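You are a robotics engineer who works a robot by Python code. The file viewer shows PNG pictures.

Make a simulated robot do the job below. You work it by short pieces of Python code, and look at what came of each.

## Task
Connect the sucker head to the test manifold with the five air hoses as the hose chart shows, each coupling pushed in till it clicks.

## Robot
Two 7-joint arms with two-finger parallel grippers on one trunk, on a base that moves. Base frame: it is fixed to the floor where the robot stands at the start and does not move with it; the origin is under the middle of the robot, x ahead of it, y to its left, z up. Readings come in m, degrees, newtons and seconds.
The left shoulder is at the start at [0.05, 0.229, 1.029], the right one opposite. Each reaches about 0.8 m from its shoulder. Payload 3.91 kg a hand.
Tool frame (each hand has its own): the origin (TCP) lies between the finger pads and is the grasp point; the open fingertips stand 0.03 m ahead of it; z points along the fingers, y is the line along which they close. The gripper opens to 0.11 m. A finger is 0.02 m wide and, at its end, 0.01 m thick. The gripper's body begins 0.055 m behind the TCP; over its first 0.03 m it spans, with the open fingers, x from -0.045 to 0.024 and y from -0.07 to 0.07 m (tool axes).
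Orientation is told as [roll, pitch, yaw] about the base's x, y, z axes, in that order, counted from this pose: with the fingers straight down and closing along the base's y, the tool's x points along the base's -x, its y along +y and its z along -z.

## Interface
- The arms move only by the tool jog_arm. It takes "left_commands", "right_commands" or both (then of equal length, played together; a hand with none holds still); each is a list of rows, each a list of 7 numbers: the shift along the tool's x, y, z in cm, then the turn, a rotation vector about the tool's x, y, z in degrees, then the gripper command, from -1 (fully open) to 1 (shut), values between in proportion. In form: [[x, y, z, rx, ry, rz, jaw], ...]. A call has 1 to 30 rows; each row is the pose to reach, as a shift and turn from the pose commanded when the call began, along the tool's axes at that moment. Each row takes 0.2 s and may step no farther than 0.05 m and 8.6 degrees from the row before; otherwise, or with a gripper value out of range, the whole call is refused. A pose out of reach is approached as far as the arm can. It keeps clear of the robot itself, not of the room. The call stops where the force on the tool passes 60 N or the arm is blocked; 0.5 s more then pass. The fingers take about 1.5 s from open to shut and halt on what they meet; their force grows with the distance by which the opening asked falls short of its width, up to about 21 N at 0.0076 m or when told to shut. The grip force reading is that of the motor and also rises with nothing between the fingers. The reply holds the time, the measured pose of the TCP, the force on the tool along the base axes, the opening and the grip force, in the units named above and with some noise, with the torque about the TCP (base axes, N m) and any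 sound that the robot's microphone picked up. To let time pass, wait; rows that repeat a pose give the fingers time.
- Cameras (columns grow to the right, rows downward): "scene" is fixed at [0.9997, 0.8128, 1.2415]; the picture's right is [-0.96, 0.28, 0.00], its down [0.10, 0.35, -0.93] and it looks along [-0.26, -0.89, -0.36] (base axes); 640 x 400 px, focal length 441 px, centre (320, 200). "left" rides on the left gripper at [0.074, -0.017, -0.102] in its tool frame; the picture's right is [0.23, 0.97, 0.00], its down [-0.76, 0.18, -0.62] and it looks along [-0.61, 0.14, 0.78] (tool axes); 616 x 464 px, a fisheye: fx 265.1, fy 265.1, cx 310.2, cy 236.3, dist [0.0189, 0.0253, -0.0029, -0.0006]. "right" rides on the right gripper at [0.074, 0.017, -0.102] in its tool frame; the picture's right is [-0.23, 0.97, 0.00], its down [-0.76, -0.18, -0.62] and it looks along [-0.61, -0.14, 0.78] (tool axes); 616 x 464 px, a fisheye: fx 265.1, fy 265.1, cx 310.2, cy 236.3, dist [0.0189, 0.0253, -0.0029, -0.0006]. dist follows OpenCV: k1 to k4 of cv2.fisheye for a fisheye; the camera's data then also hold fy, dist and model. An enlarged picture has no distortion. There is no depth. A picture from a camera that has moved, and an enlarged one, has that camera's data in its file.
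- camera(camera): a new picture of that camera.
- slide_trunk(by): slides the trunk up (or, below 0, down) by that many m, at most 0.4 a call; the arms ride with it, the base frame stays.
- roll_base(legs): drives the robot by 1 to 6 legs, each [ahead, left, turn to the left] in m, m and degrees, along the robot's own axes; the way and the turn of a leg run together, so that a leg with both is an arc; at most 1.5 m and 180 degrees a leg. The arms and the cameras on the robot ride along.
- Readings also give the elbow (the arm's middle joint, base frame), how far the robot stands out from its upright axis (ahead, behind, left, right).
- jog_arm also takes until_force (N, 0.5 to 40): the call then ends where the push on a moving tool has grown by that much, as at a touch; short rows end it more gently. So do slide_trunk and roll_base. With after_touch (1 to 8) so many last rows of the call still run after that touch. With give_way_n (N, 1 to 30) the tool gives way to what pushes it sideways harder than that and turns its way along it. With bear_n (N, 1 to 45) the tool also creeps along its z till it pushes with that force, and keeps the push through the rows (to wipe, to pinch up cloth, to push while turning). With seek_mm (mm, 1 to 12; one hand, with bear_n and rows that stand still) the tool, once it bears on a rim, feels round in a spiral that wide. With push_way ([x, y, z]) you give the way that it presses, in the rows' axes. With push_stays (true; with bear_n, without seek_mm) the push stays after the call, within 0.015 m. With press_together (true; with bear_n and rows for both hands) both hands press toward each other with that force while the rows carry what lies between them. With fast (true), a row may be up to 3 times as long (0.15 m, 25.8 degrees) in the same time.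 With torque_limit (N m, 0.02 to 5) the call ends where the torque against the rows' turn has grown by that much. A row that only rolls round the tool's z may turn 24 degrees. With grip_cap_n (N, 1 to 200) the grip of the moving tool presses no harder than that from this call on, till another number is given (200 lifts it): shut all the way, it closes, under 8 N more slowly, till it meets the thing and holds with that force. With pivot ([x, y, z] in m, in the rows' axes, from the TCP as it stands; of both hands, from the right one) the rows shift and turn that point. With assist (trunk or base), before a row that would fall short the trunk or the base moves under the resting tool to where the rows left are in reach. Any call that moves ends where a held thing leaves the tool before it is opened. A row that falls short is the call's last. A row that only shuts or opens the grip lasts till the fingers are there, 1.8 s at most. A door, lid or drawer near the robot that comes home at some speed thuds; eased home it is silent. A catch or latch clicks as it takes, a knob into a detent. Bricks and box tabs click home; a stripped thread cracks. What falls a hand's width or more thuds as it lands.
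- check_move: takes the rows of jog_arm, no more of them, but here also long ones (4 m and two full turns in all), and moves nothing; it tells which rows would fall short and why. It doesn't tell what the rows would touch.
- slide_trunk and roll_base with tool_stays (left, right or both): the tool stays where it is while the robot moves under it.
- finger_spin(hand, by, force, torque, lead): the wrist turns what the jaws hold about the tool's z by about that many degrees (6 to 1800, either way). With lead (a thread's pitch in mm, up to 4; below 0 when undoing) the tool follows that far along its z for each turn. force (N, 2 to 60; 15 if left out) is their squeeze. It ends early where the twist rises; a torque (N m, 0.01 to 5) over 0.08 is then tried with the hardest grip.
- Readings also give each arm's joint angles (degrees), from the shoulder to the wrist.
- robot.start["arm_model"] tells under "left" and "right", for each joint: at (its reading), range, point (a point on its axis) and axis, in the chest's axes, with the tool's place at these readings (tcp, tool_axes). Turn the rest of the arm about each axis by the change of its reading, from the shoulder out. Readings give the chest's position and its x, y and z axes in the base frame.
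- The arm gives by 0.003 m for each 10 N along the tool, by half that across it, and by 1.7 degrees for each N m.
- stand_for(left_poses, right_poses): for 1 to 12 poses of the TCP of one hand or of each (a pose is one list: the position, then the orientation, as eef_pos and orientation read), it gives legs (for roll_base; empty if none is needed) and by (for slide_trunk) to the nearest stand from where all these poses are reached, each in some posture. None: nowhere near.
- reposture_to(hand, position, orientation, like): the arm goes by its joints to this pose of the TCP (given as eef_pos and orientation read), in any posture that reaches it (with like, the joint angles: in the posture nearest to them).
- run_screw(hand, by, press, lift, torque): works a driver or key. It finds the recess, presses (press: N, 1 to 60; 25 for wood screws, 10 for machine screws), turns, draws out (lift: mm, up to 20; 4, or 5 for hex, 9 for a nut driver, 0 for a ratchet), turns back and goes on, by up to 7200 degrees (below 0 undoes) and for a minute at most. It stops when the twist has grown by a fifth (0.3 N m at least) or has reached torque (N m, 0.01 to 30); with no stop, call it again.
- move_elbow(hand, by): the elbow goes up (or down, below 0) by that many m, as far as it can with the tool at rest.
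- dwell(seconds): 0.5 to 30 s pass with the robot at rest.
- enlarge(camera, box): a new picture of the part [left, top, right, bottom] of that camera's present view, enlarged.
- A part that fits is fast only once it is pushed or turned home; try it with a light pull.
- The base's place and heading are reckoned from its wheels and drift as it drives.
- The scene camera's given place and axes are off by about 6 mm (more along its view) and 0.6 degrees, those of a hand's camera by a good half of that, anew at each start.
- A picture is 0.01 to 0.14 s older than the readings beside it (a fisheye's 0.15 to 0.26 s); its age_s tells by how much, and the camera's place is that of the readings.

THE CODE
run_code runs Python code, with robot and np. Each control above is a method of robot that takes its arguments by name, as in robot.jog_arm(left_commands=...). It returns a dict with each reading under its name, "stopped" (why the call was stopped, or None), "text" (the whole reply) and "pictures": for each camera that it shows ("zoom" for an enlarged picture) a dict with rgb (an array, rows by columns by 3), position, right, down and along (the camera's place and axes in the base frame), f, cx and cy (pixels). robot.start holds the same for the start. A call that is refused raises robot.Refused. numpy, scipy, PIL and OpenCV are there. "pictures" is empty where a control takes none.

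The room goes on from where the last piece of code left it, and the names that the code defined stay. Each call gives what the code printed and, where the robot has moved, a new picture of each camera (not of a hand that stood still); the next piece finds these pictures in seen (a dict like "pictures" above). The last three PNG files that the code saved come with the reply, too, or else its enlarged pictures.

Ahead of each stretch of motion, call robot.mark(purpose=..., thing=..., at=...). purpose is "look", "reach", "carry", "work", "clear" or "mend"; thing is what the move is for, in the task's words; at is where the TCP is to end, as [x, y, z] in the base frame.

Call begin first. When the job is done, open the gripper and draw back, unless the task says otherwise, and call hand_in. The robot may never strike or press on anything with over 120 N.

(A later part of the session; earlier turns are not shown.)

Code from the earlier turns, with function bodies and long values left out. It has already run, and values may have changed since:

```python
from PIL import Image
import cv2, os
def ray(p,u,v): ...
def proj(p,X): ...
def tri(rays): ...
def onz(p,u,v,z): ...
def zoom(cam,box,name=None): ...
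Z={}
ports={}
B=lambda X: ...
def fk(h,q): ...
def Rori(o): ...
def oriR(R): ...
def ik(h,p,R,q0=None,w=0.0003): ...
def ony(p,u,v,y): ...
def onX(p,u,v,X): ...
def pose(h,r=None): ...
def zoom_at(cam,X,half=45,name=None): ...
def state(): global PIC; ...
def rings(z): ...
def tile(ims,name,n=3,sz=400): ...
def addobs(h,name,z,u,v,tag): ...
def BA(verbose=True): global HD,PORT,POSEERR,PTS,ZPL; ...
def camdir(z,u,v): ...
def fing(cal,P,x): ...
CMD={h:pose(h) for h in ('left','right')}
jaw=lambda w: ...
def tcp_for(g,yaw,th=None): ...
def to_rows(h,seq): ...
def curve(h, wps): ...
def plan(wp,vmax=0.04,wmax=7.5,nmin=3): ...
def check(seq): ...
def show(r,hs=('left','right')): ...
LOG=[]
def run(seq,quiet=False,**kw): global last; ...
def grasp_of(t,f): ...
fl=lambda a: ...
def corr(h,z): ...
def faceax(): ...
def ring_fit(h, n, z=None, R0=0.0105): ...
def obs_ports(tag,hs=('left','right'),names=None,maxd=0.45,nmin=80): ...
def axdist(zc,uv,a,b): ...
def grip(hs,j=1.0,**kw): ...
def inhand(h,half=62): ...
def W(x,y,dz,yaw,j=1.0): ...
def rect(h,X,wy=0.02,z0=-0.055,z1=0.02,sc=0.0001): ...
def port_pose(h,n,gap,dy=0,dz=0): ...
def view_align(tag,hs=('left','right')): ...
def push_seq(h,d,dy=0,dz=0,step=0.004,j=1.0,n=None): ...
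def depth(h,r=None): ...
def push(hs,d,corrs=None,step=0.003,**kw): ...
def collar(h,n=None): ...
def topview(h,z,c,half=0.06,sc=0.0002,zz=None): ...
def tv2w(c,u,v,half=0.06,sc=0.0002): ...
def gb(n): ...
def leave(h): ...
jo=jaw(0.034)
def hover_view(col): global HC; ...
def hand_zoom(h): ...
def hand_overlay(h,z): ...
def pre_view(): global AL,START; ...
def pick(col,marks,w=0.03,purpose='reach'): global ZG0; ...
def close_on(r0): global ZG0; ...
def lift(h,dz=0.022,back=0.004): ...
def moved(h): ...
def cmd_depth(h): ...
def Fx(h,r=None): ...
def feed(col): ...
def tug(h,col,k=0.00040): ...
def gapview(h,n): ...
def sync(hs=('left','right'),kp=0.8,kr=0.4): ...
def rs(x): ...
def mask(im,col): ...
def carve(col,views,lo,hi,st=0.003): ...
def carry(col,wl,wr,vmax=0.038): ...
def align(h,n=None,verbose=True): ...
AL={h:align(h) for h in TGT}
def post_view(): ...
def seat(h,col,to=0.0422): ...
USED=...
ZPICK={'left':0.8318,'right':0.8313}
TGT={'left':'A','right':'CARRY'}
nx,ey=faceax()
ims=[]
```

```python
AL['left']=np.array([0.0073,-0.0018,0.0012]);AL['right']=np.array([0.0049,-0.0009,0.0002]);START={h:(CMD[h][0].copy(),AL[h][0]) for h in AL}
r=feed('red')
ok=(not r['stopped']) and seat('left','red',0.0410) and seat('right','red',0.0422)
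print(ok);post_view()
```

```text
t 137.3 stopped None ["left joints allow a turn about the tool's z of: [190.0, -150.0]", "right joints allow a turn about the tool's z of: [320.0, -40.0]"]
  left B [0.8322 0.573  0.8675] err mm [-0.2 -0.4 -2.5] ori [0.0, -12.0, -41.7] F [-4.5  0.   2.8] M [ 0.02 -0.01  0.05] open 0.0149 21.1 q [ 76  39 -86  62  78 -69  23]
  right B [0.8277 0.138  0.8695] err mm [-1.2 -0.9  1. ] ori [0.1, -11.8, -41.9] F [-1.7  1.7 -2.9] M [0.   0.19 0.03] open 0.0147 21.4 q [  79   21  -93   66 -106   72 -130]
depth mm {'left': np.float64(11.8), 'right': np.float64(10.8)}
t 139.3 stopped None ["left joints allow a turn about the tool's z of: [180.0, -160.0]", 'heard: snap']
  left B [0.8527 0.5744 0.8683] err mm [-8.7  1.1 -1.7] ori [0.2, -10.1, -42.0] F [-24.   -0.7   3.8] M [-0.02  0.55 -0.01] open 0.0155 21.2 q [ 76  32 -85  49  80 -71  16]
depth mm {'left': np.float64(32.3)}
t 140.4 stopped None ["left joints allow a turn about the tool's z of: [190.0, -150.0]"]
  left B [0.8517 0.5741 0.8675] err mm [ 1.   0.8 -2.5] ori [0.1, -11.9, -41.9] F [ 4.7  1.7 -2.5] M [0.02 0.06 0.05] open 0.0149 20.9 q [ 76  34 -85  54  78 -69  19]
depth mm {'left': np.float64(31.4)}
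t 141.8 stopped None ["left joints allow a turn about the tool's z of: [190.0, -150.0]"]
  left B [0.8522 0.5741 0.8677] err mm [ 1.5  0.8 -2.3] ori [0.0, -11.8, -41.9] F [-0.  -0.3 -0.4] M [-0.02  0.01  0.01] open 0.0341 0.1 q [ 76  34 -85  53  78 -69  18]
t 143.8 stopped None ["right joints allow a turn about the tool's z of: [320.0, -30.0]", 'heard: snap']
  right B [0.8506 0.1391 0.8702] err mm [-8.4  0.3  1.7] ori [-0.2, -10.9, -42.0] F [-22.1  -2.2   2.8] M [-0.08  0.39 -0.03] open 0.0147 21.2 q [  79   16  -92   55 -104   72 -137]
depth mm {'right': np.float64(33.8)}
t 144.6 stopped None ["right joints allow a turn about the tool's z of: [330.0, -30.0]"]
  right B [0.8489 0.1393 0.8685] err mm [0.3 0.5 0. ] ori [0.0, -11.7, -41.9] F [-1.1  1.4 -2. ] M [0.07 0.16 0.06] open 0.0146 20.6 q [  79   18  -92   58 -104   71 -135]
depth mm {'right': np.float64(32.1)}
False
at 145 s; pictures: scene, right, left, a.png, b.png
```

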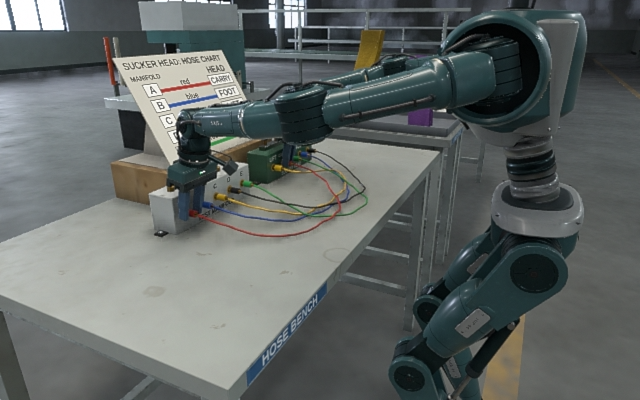

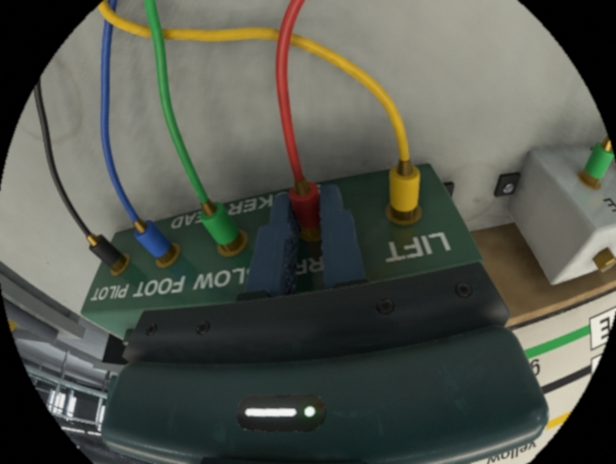

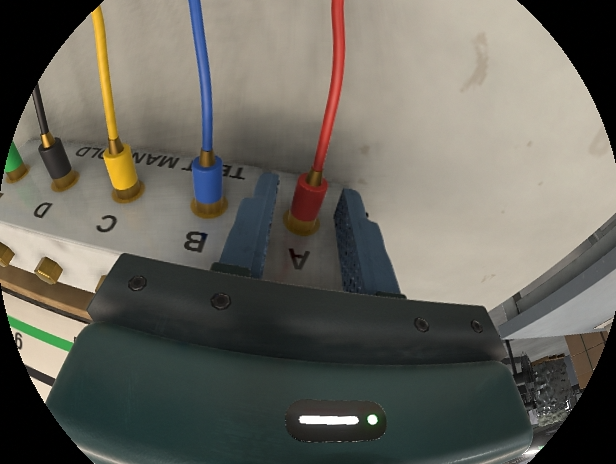

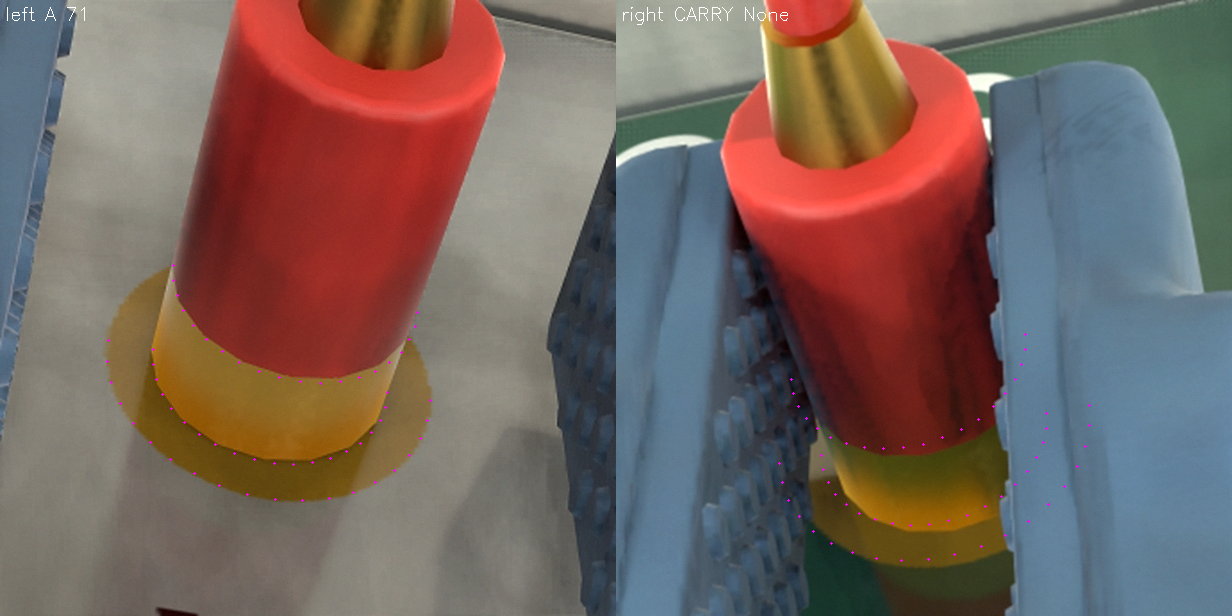

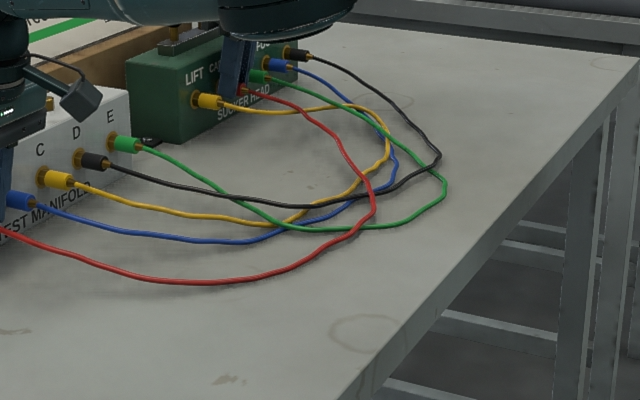

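```python
ok=tug('right','red',k=0.00042);print(ok)
USED|={'A','CARRY'}
state();tile([gapview('right',n) for n in ('LIFT','CARRY','BLOW')]+[gapview('left',n) for n in 'ABC'],'c.png',3,500)
if ok:
    nx,ey=faceax();Pl,Rl=CMD['left'];up=np.array([0,0,1.])
    Pc=Pl-0.11*ey-0.001*nx-0.003*up
    wl=[(Pl+0.028*up-0.003*ey,Rl,jo),(Pl+0.045*up-0.055*ey,Rl,jo),(Pc+0.031*up+0.003*ey,Rl,jo),(Pc,Rl,jo)]
    wr=[leave('right'),W(0.72,0.09,0.19,0,jaw(0.08))]
    seq=plan({'left':wl,'right':wr},vmax=0.03)
    c=check(seq)
    if 'every row' in c['text']:
        robot.mark(purpose='mend',thing='yellow coupling in manifold port C: seat it afresh',at=fl(Pc))
        r=run(seq);TGT['left']='C';ZPICK['left']=0.8318-0.003
        state();a=align('left')
        Image.fromarray(hand_overlay('left',zoom('left',[248,165,368,285]))).save('a.png')
```

```text
t 145.0 stopped None ["right joints allow a turn about the tool's z of: [330.0, -30.0]"]
  right B [0.8487 0.1393 0.8683] err mm [ 1.6  0.4 -0.2] ori [0.1, -12.0, -41.8] F [ 7.1  2.  -3.1] M [0.06 0.04 0.09] open 0.0146 20.9 q [  79   18  -92   59 -105   71 -135]
depth mm {'right': np.float64(31.9)}
t 146.2 stopped None ["right joints allow a turn about the tool's z of: [330.0, -30.0]"]
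  right B [0.8489 0.1388 0.869 ] err mm [ 1.8 -0.1  0.5] ori [0.0, -11.9, -41.8] F [-0.9 -0.2 -0.2] M [0.04 0.01 0.01] open 0.0337 0.1 q [  79   18  -92   58 -105   71 -135]
True
{'left': 13, 'right': 13} every row is in reach
t 149.2 stopped None ["left joints allow a turn about the tool's z of: [200.0, -140.0]", "right joints allow a turn about the tool's z of: [290.0, -50.0]"]
  left B [0.8506 0.4617 0.8658] err mm [ 1.2 -1.7 -1.2] ori [0.1, -11.7, -41.9] F [-0.1  0.1  0.4] M [0.03 0.04 0.01] open 0.0341 0.0 q [ 76  25 -86  58  74 -71  33]
  right B [0.7146 0.089  1.0222] err mm [ 0.2 -1.   0.5] ori [0.0, -12.3, -42.0] F [-0.4  1.3  0.5] M [-0.03 -0.01 -0.01] open 0.0787 0.0 q [  93   44  -87  106  -98   89 -116]
left C port-tip mm [-29.61   1.86  -0.89] rings {'A': 86, 'B': 47, 'C': 75, 'D': 88, 'E': 92} cost 4.6 vis TCP-CMD [-0.2 -0.5  0. ] ori [  0.02 -11.82 -41.91]
at 149 s; pictures: scene, right, left, c.png, a.png
```

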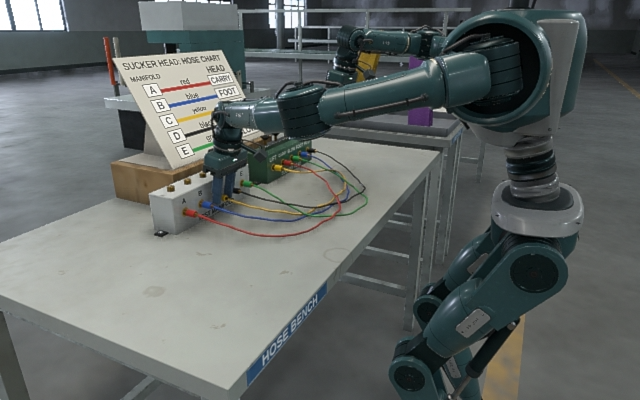

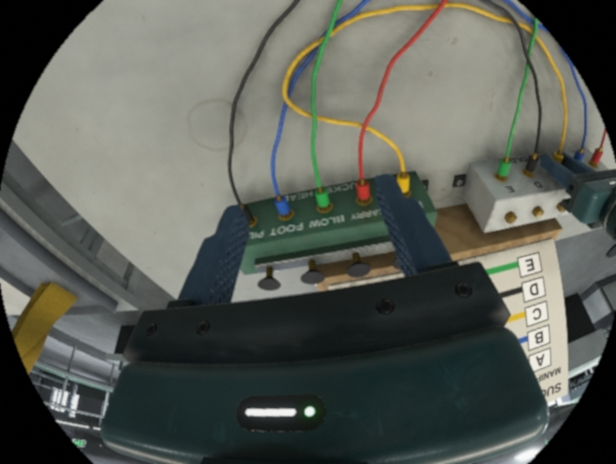

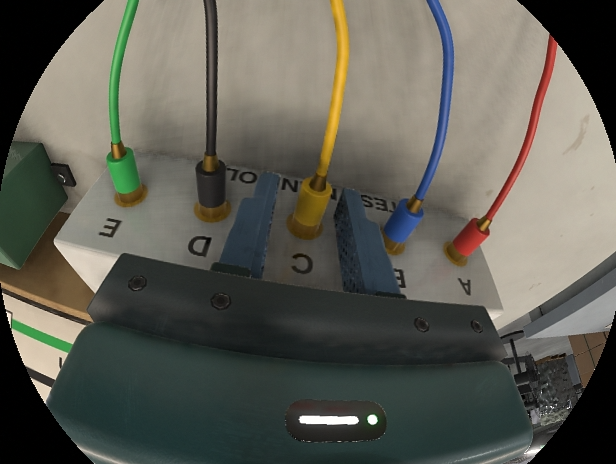

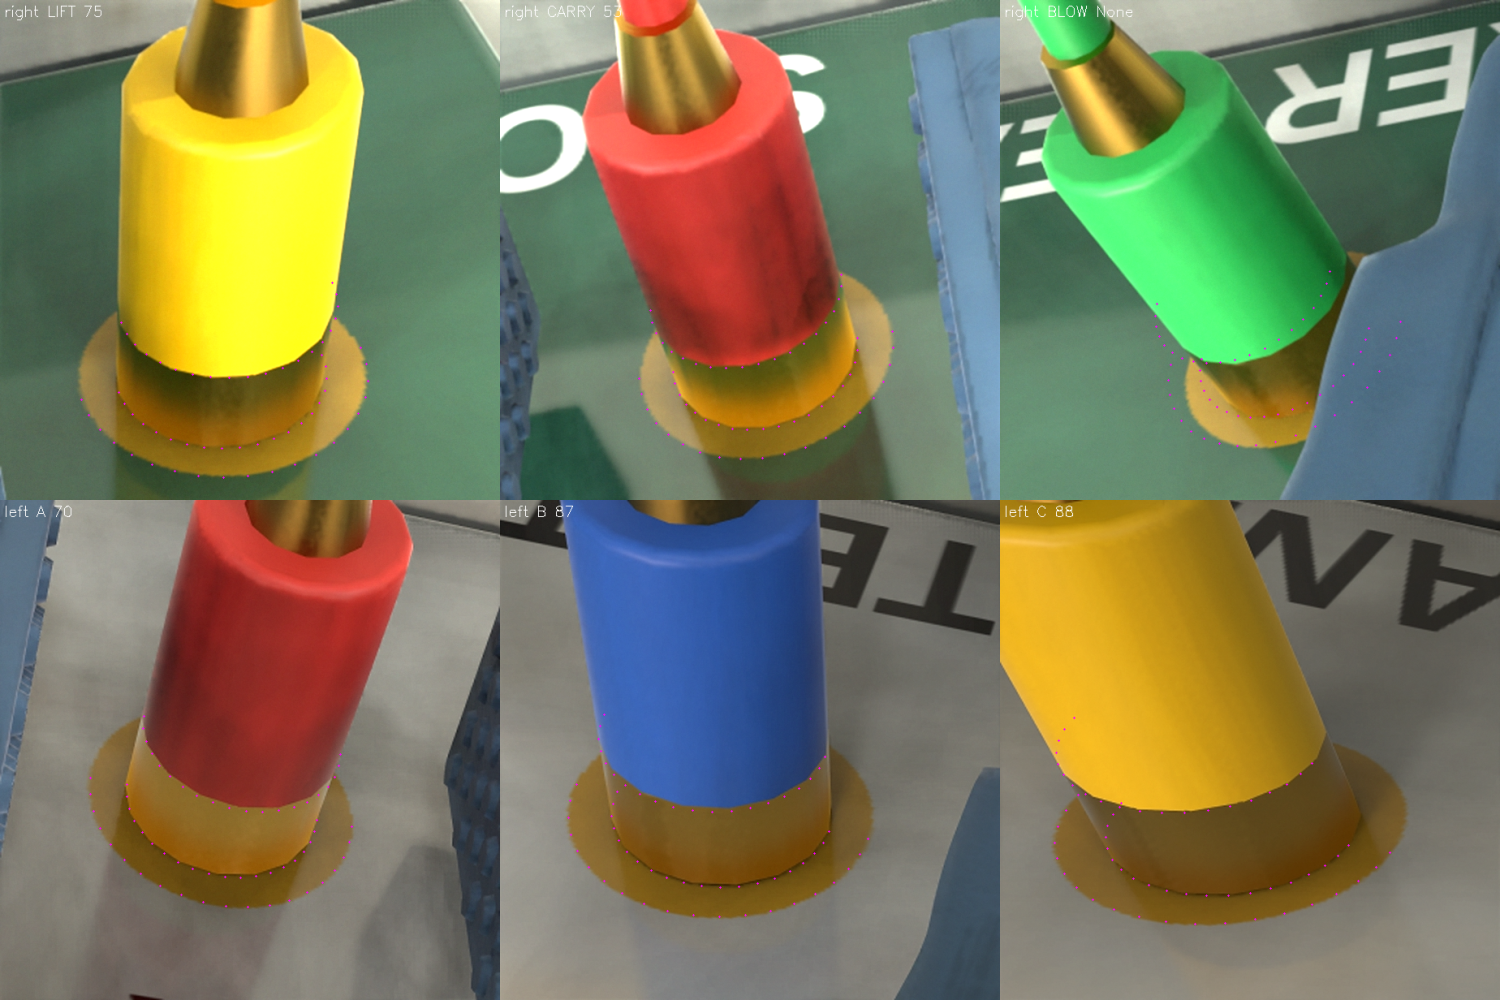

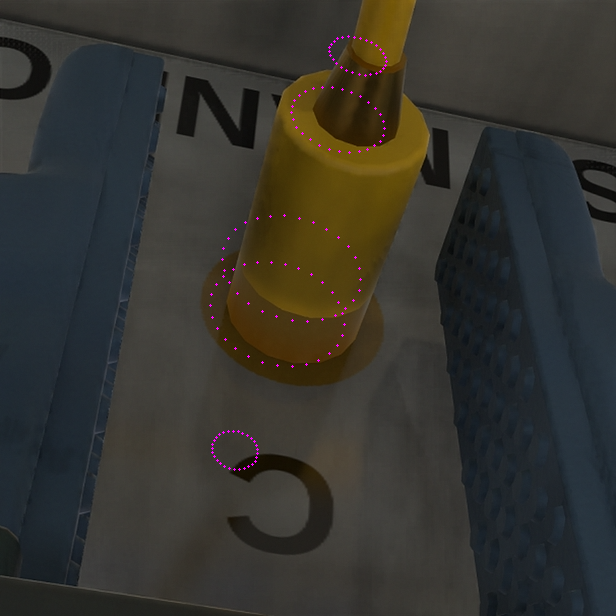

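```python
Pl,Rl=CMD['left'];Pl=Pl+ey*0.0019
robot.mark(purpose='mend',thing='yellow coupling in manifold port C: draw it clear to seat it afresh',at=fl(Pl-nx*0.033))
r=run({'left':[(Pl,Rl,jaw(0.028)),(Pl,Rl,1.0)]})
START['left']=(CMD['left'][0].copy(),-0.030)
r=push(['left'],{'left':-0.033},step=0.003,until_force=18)
state();a=align('left')
z=zoom('left',[248,165,368,285]);z['rgb']=np.clip(z['rgb']*1.6,0,255).astype(np.uint8)
tile([hand_overlay('left',z),zoom_at('scene',ports['C']-nx*0.015,30)['rgb']],'a.png',2,616)
```

```text
t 149.9 stopped None ["left joints allow a turn about the tool's z of: [200.0, -140.0]"]
  left B [0.8498 0.4638 0.8662] err mm [ 0.4 -1.4 -0.8] ori [0.0, -11.8, -42.0] F [-0.  -1.3  0.3] M [-0.01 -0.02 -0.04] open 0.0151 21.1 q [ 76  25 -86  58  74 -71  33]
t 152.5 stopped None ["left joints allow a turn about the tool's z of: [210.0, -140.0]", 'heard: pop']
  left B [0.816  0.4655 0.8657] err mm [-0.4  0.1 -1.3] ori [0.1, -11.9, -41.9] F [0.6 1.  0.4] M [ 0.    0.   -0.02] open 0.015 21.0 q [ 75  31 -86  70  72 -72  40]
depth mm {'left': np.float64(-3.4)}
left C port-tip mm [ 2.52 -1.7   0.74] rings {'C': 56, 'D': 93} cost 5.9 vis TCP-CMD [ 0.7  1.1 -1.7] ori [ -0.01 -11.88 -41.84]
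at 153 s; pictures: scene, left, a.png
```

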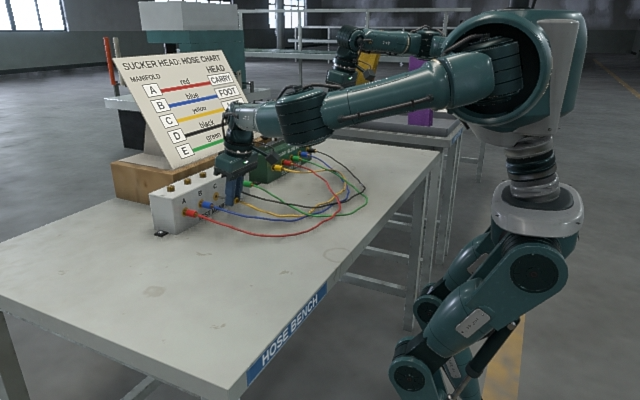

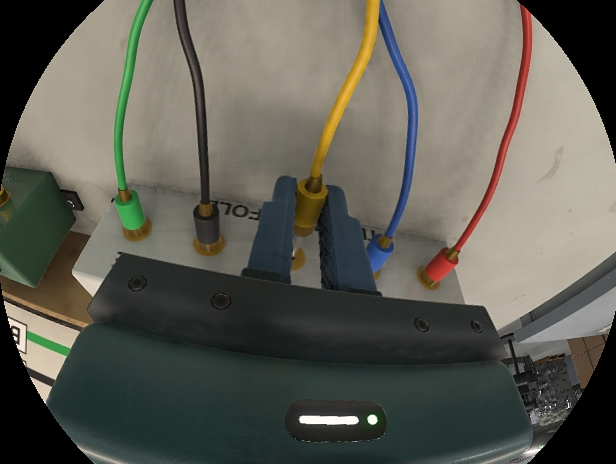

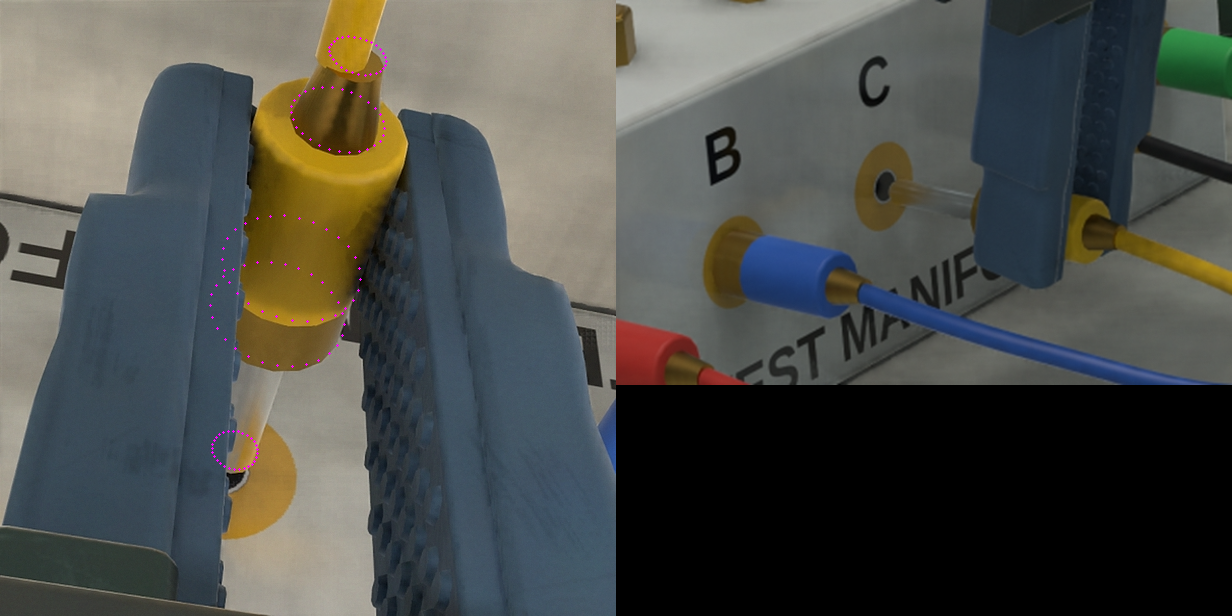

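```python
print('sounds',[(l['time_s'],x) for l in LOG for x in l['text'].split('\n') if x.startswith('heard')])
START['left']=(CMD['left'][0].copy(),0.0025)
robot.mark(purpose='work',thing='push yellow coupling into port C till it clicks',at=fl(Pl))
P,R=CMD['left'];P=P-ey*0.0012+[0,0,0.0006]
r=run({'left':[(P+nx*s,R,1.0) for s in (0.001,0.004,0.0075,0.011,0.0145)]},until_force=7)
ok=(not r['stopped']) and seat('left','yellow',0.0405)
print(ok);state();Image.fromarray(gapview('left','C')).save('a.png')
```

```text
sounds [(29.8, 'heard: snap'), (34.1, 'heard: snap'), (61.5, 'heard: snap'), (66.0, 'heard: snap'), (88.3, 'heard: snap'), (92.2, 'heard: snap'), (115.1, 'heard: snap'), (118.5, 'heard: snap'), (139.3, 'heard: snap'), (143.8, 'heard: snap'), (152.5, 'heard: pop')]
t 153.9 stopped None ["left joints allow a turn about the tool's z of: [210.0, -140.0]"]
  left B [0.8296 0.4639 0.866 ] err mm [-1.3 -0.2 -1.6] ori [0.2, -11.7, -42.0] F [-2.5  0.1  0. ] M [0.02 0.06 0.01] open 0.015 21.2 q [ 75  29 -86  65  72 -72  37]
t 155.8 stopped None ["left joints allow a turn about the tool's z of: [200.0, -140.0]", 'heard: snap']
  left B [0.8509 0.4633 0.8656] err mm [-8.5 -0.7 -2. ] ori [0.2, -10.7, -41.9] F [-22.5   0.7   2.7] M [ 0.07  0.29 -0.01] open 0.015 21.0 q [ 75  24 -85  55  74 -72  31]
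depth mm {'left': np.float64(32.0)}
t 157.3 stopped None ["left joints allow a turn about the tool's z of: [200.0, -140.0]"]
  left B [0.8506 0.4634 0.8651] err mm [ 1.3 -0.6 -2.5] ori [0.0, -11.6, -42.1] F [ 2.  -1.2 -1.5] M [-0.05  0.12 -0.06] open 0.015 21.3 q [ 76  25 -87  58  75 -71  33]
depth mm {'left': np.float64(31.7)}
t 158.7 stopped None ["left joints allow a turn about the tool's z of: [200.0, -140.0]"]
  left B [0.8496 0.4641 0.8664] err mm [ 0.2  0.1 -1.2] ori [0.2, -12.0, -42.1] F [-0.5 -0.5  0.1] M [-0.01 -0.02 -0.01] open 0.034 0.1 q [ 76  25 -87  58  74 -71  33]
True
at 159 s; pictures: scene, left, a.png
```

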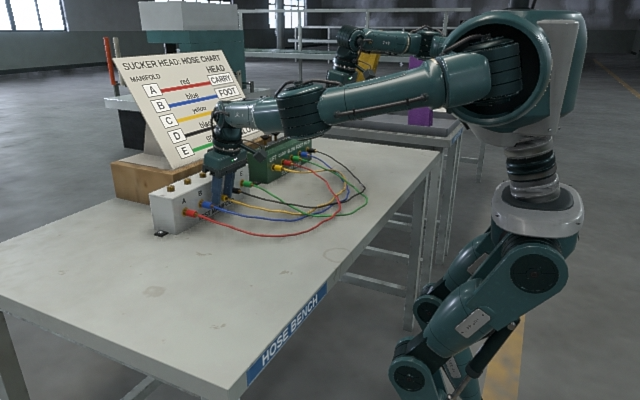

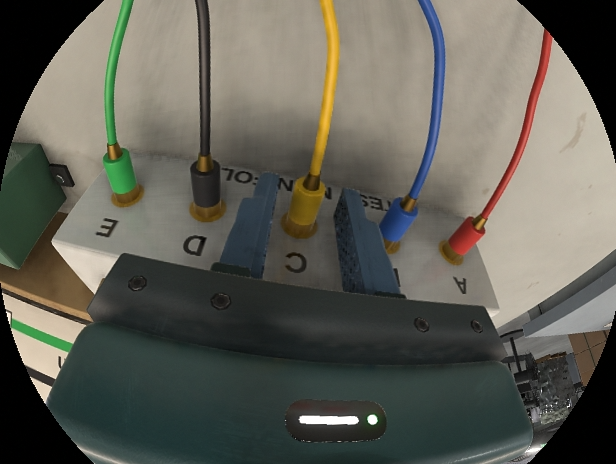

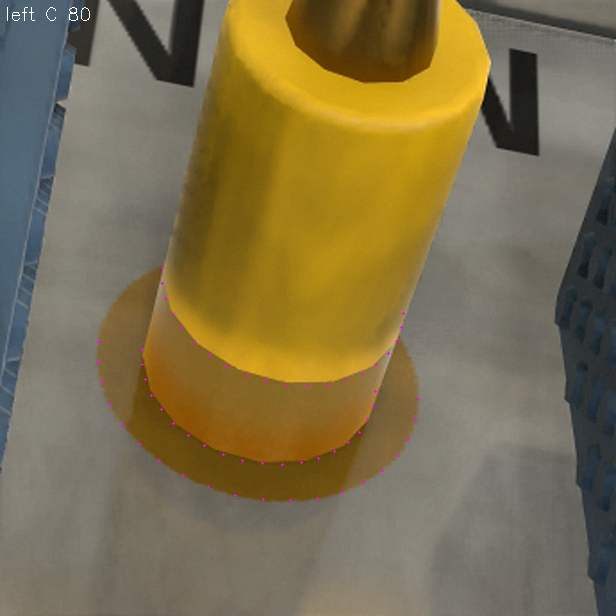

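```python
wl=[(CMD['left'][0]+[0,0,0.035]-nx*0.008,CMD['left'][1],jo),W(0.72,0.45,0.19,0,jaw(0.09))]
robot.mark(purpose='clear',thing='air hoses and test manifold',at=fl(wl[-1][0]))
r=run(plan({'left':wl}))
state()
z=zoom('scene',[145,160,273,240],'a.png');z=zoom('scene',[240,122,336,182],'b.png');z=zoom('scene',[90,40,410,260],'c.png')
```

```text
t 160.9 stopped None ["left joints allow a turn about the tool's z of: [230.0, -110.0]"]
  left B [0.7149 0.4487 1.0188] err mm [ 0.4 -1.3 -2.9] ori [0.2, -12.2, -42.1] F [-0.2 -0.1  0.2] M [0.04 0.01 0.01] open 0.0894 0.1 q [ 88  45 -81 104  80 -91  57]
at 161 s; pictures: scene, left, a.png, b.png, c.png
```

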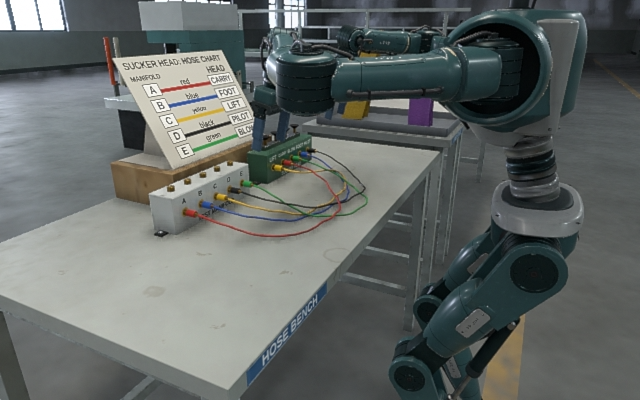

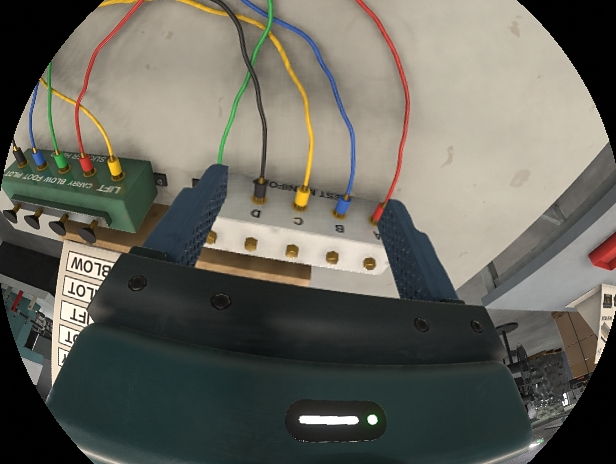

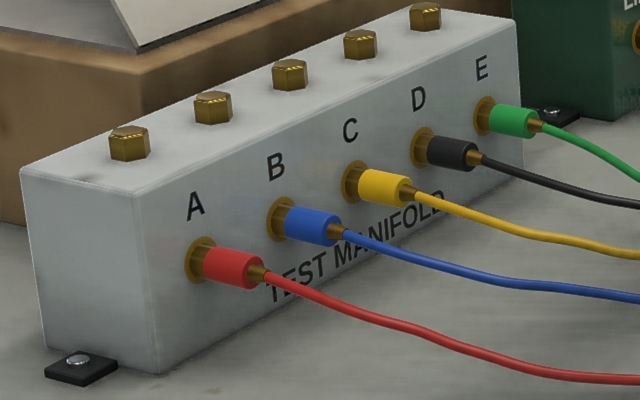

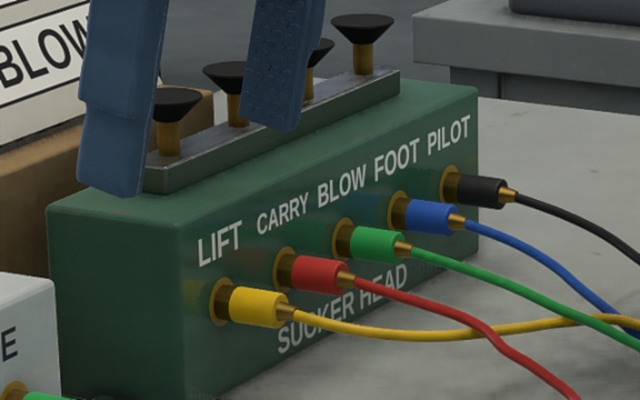

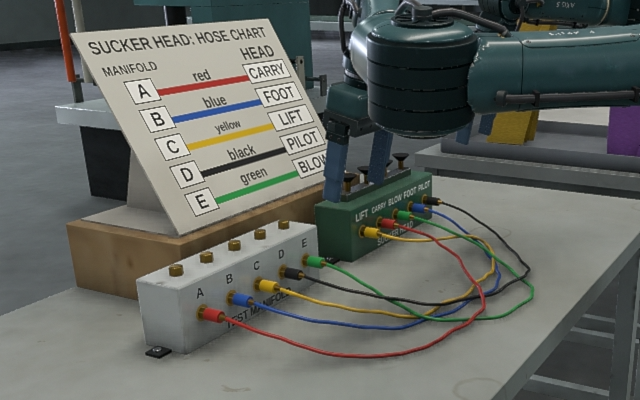

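Request:
hand_in()

```text
Handed in.
```

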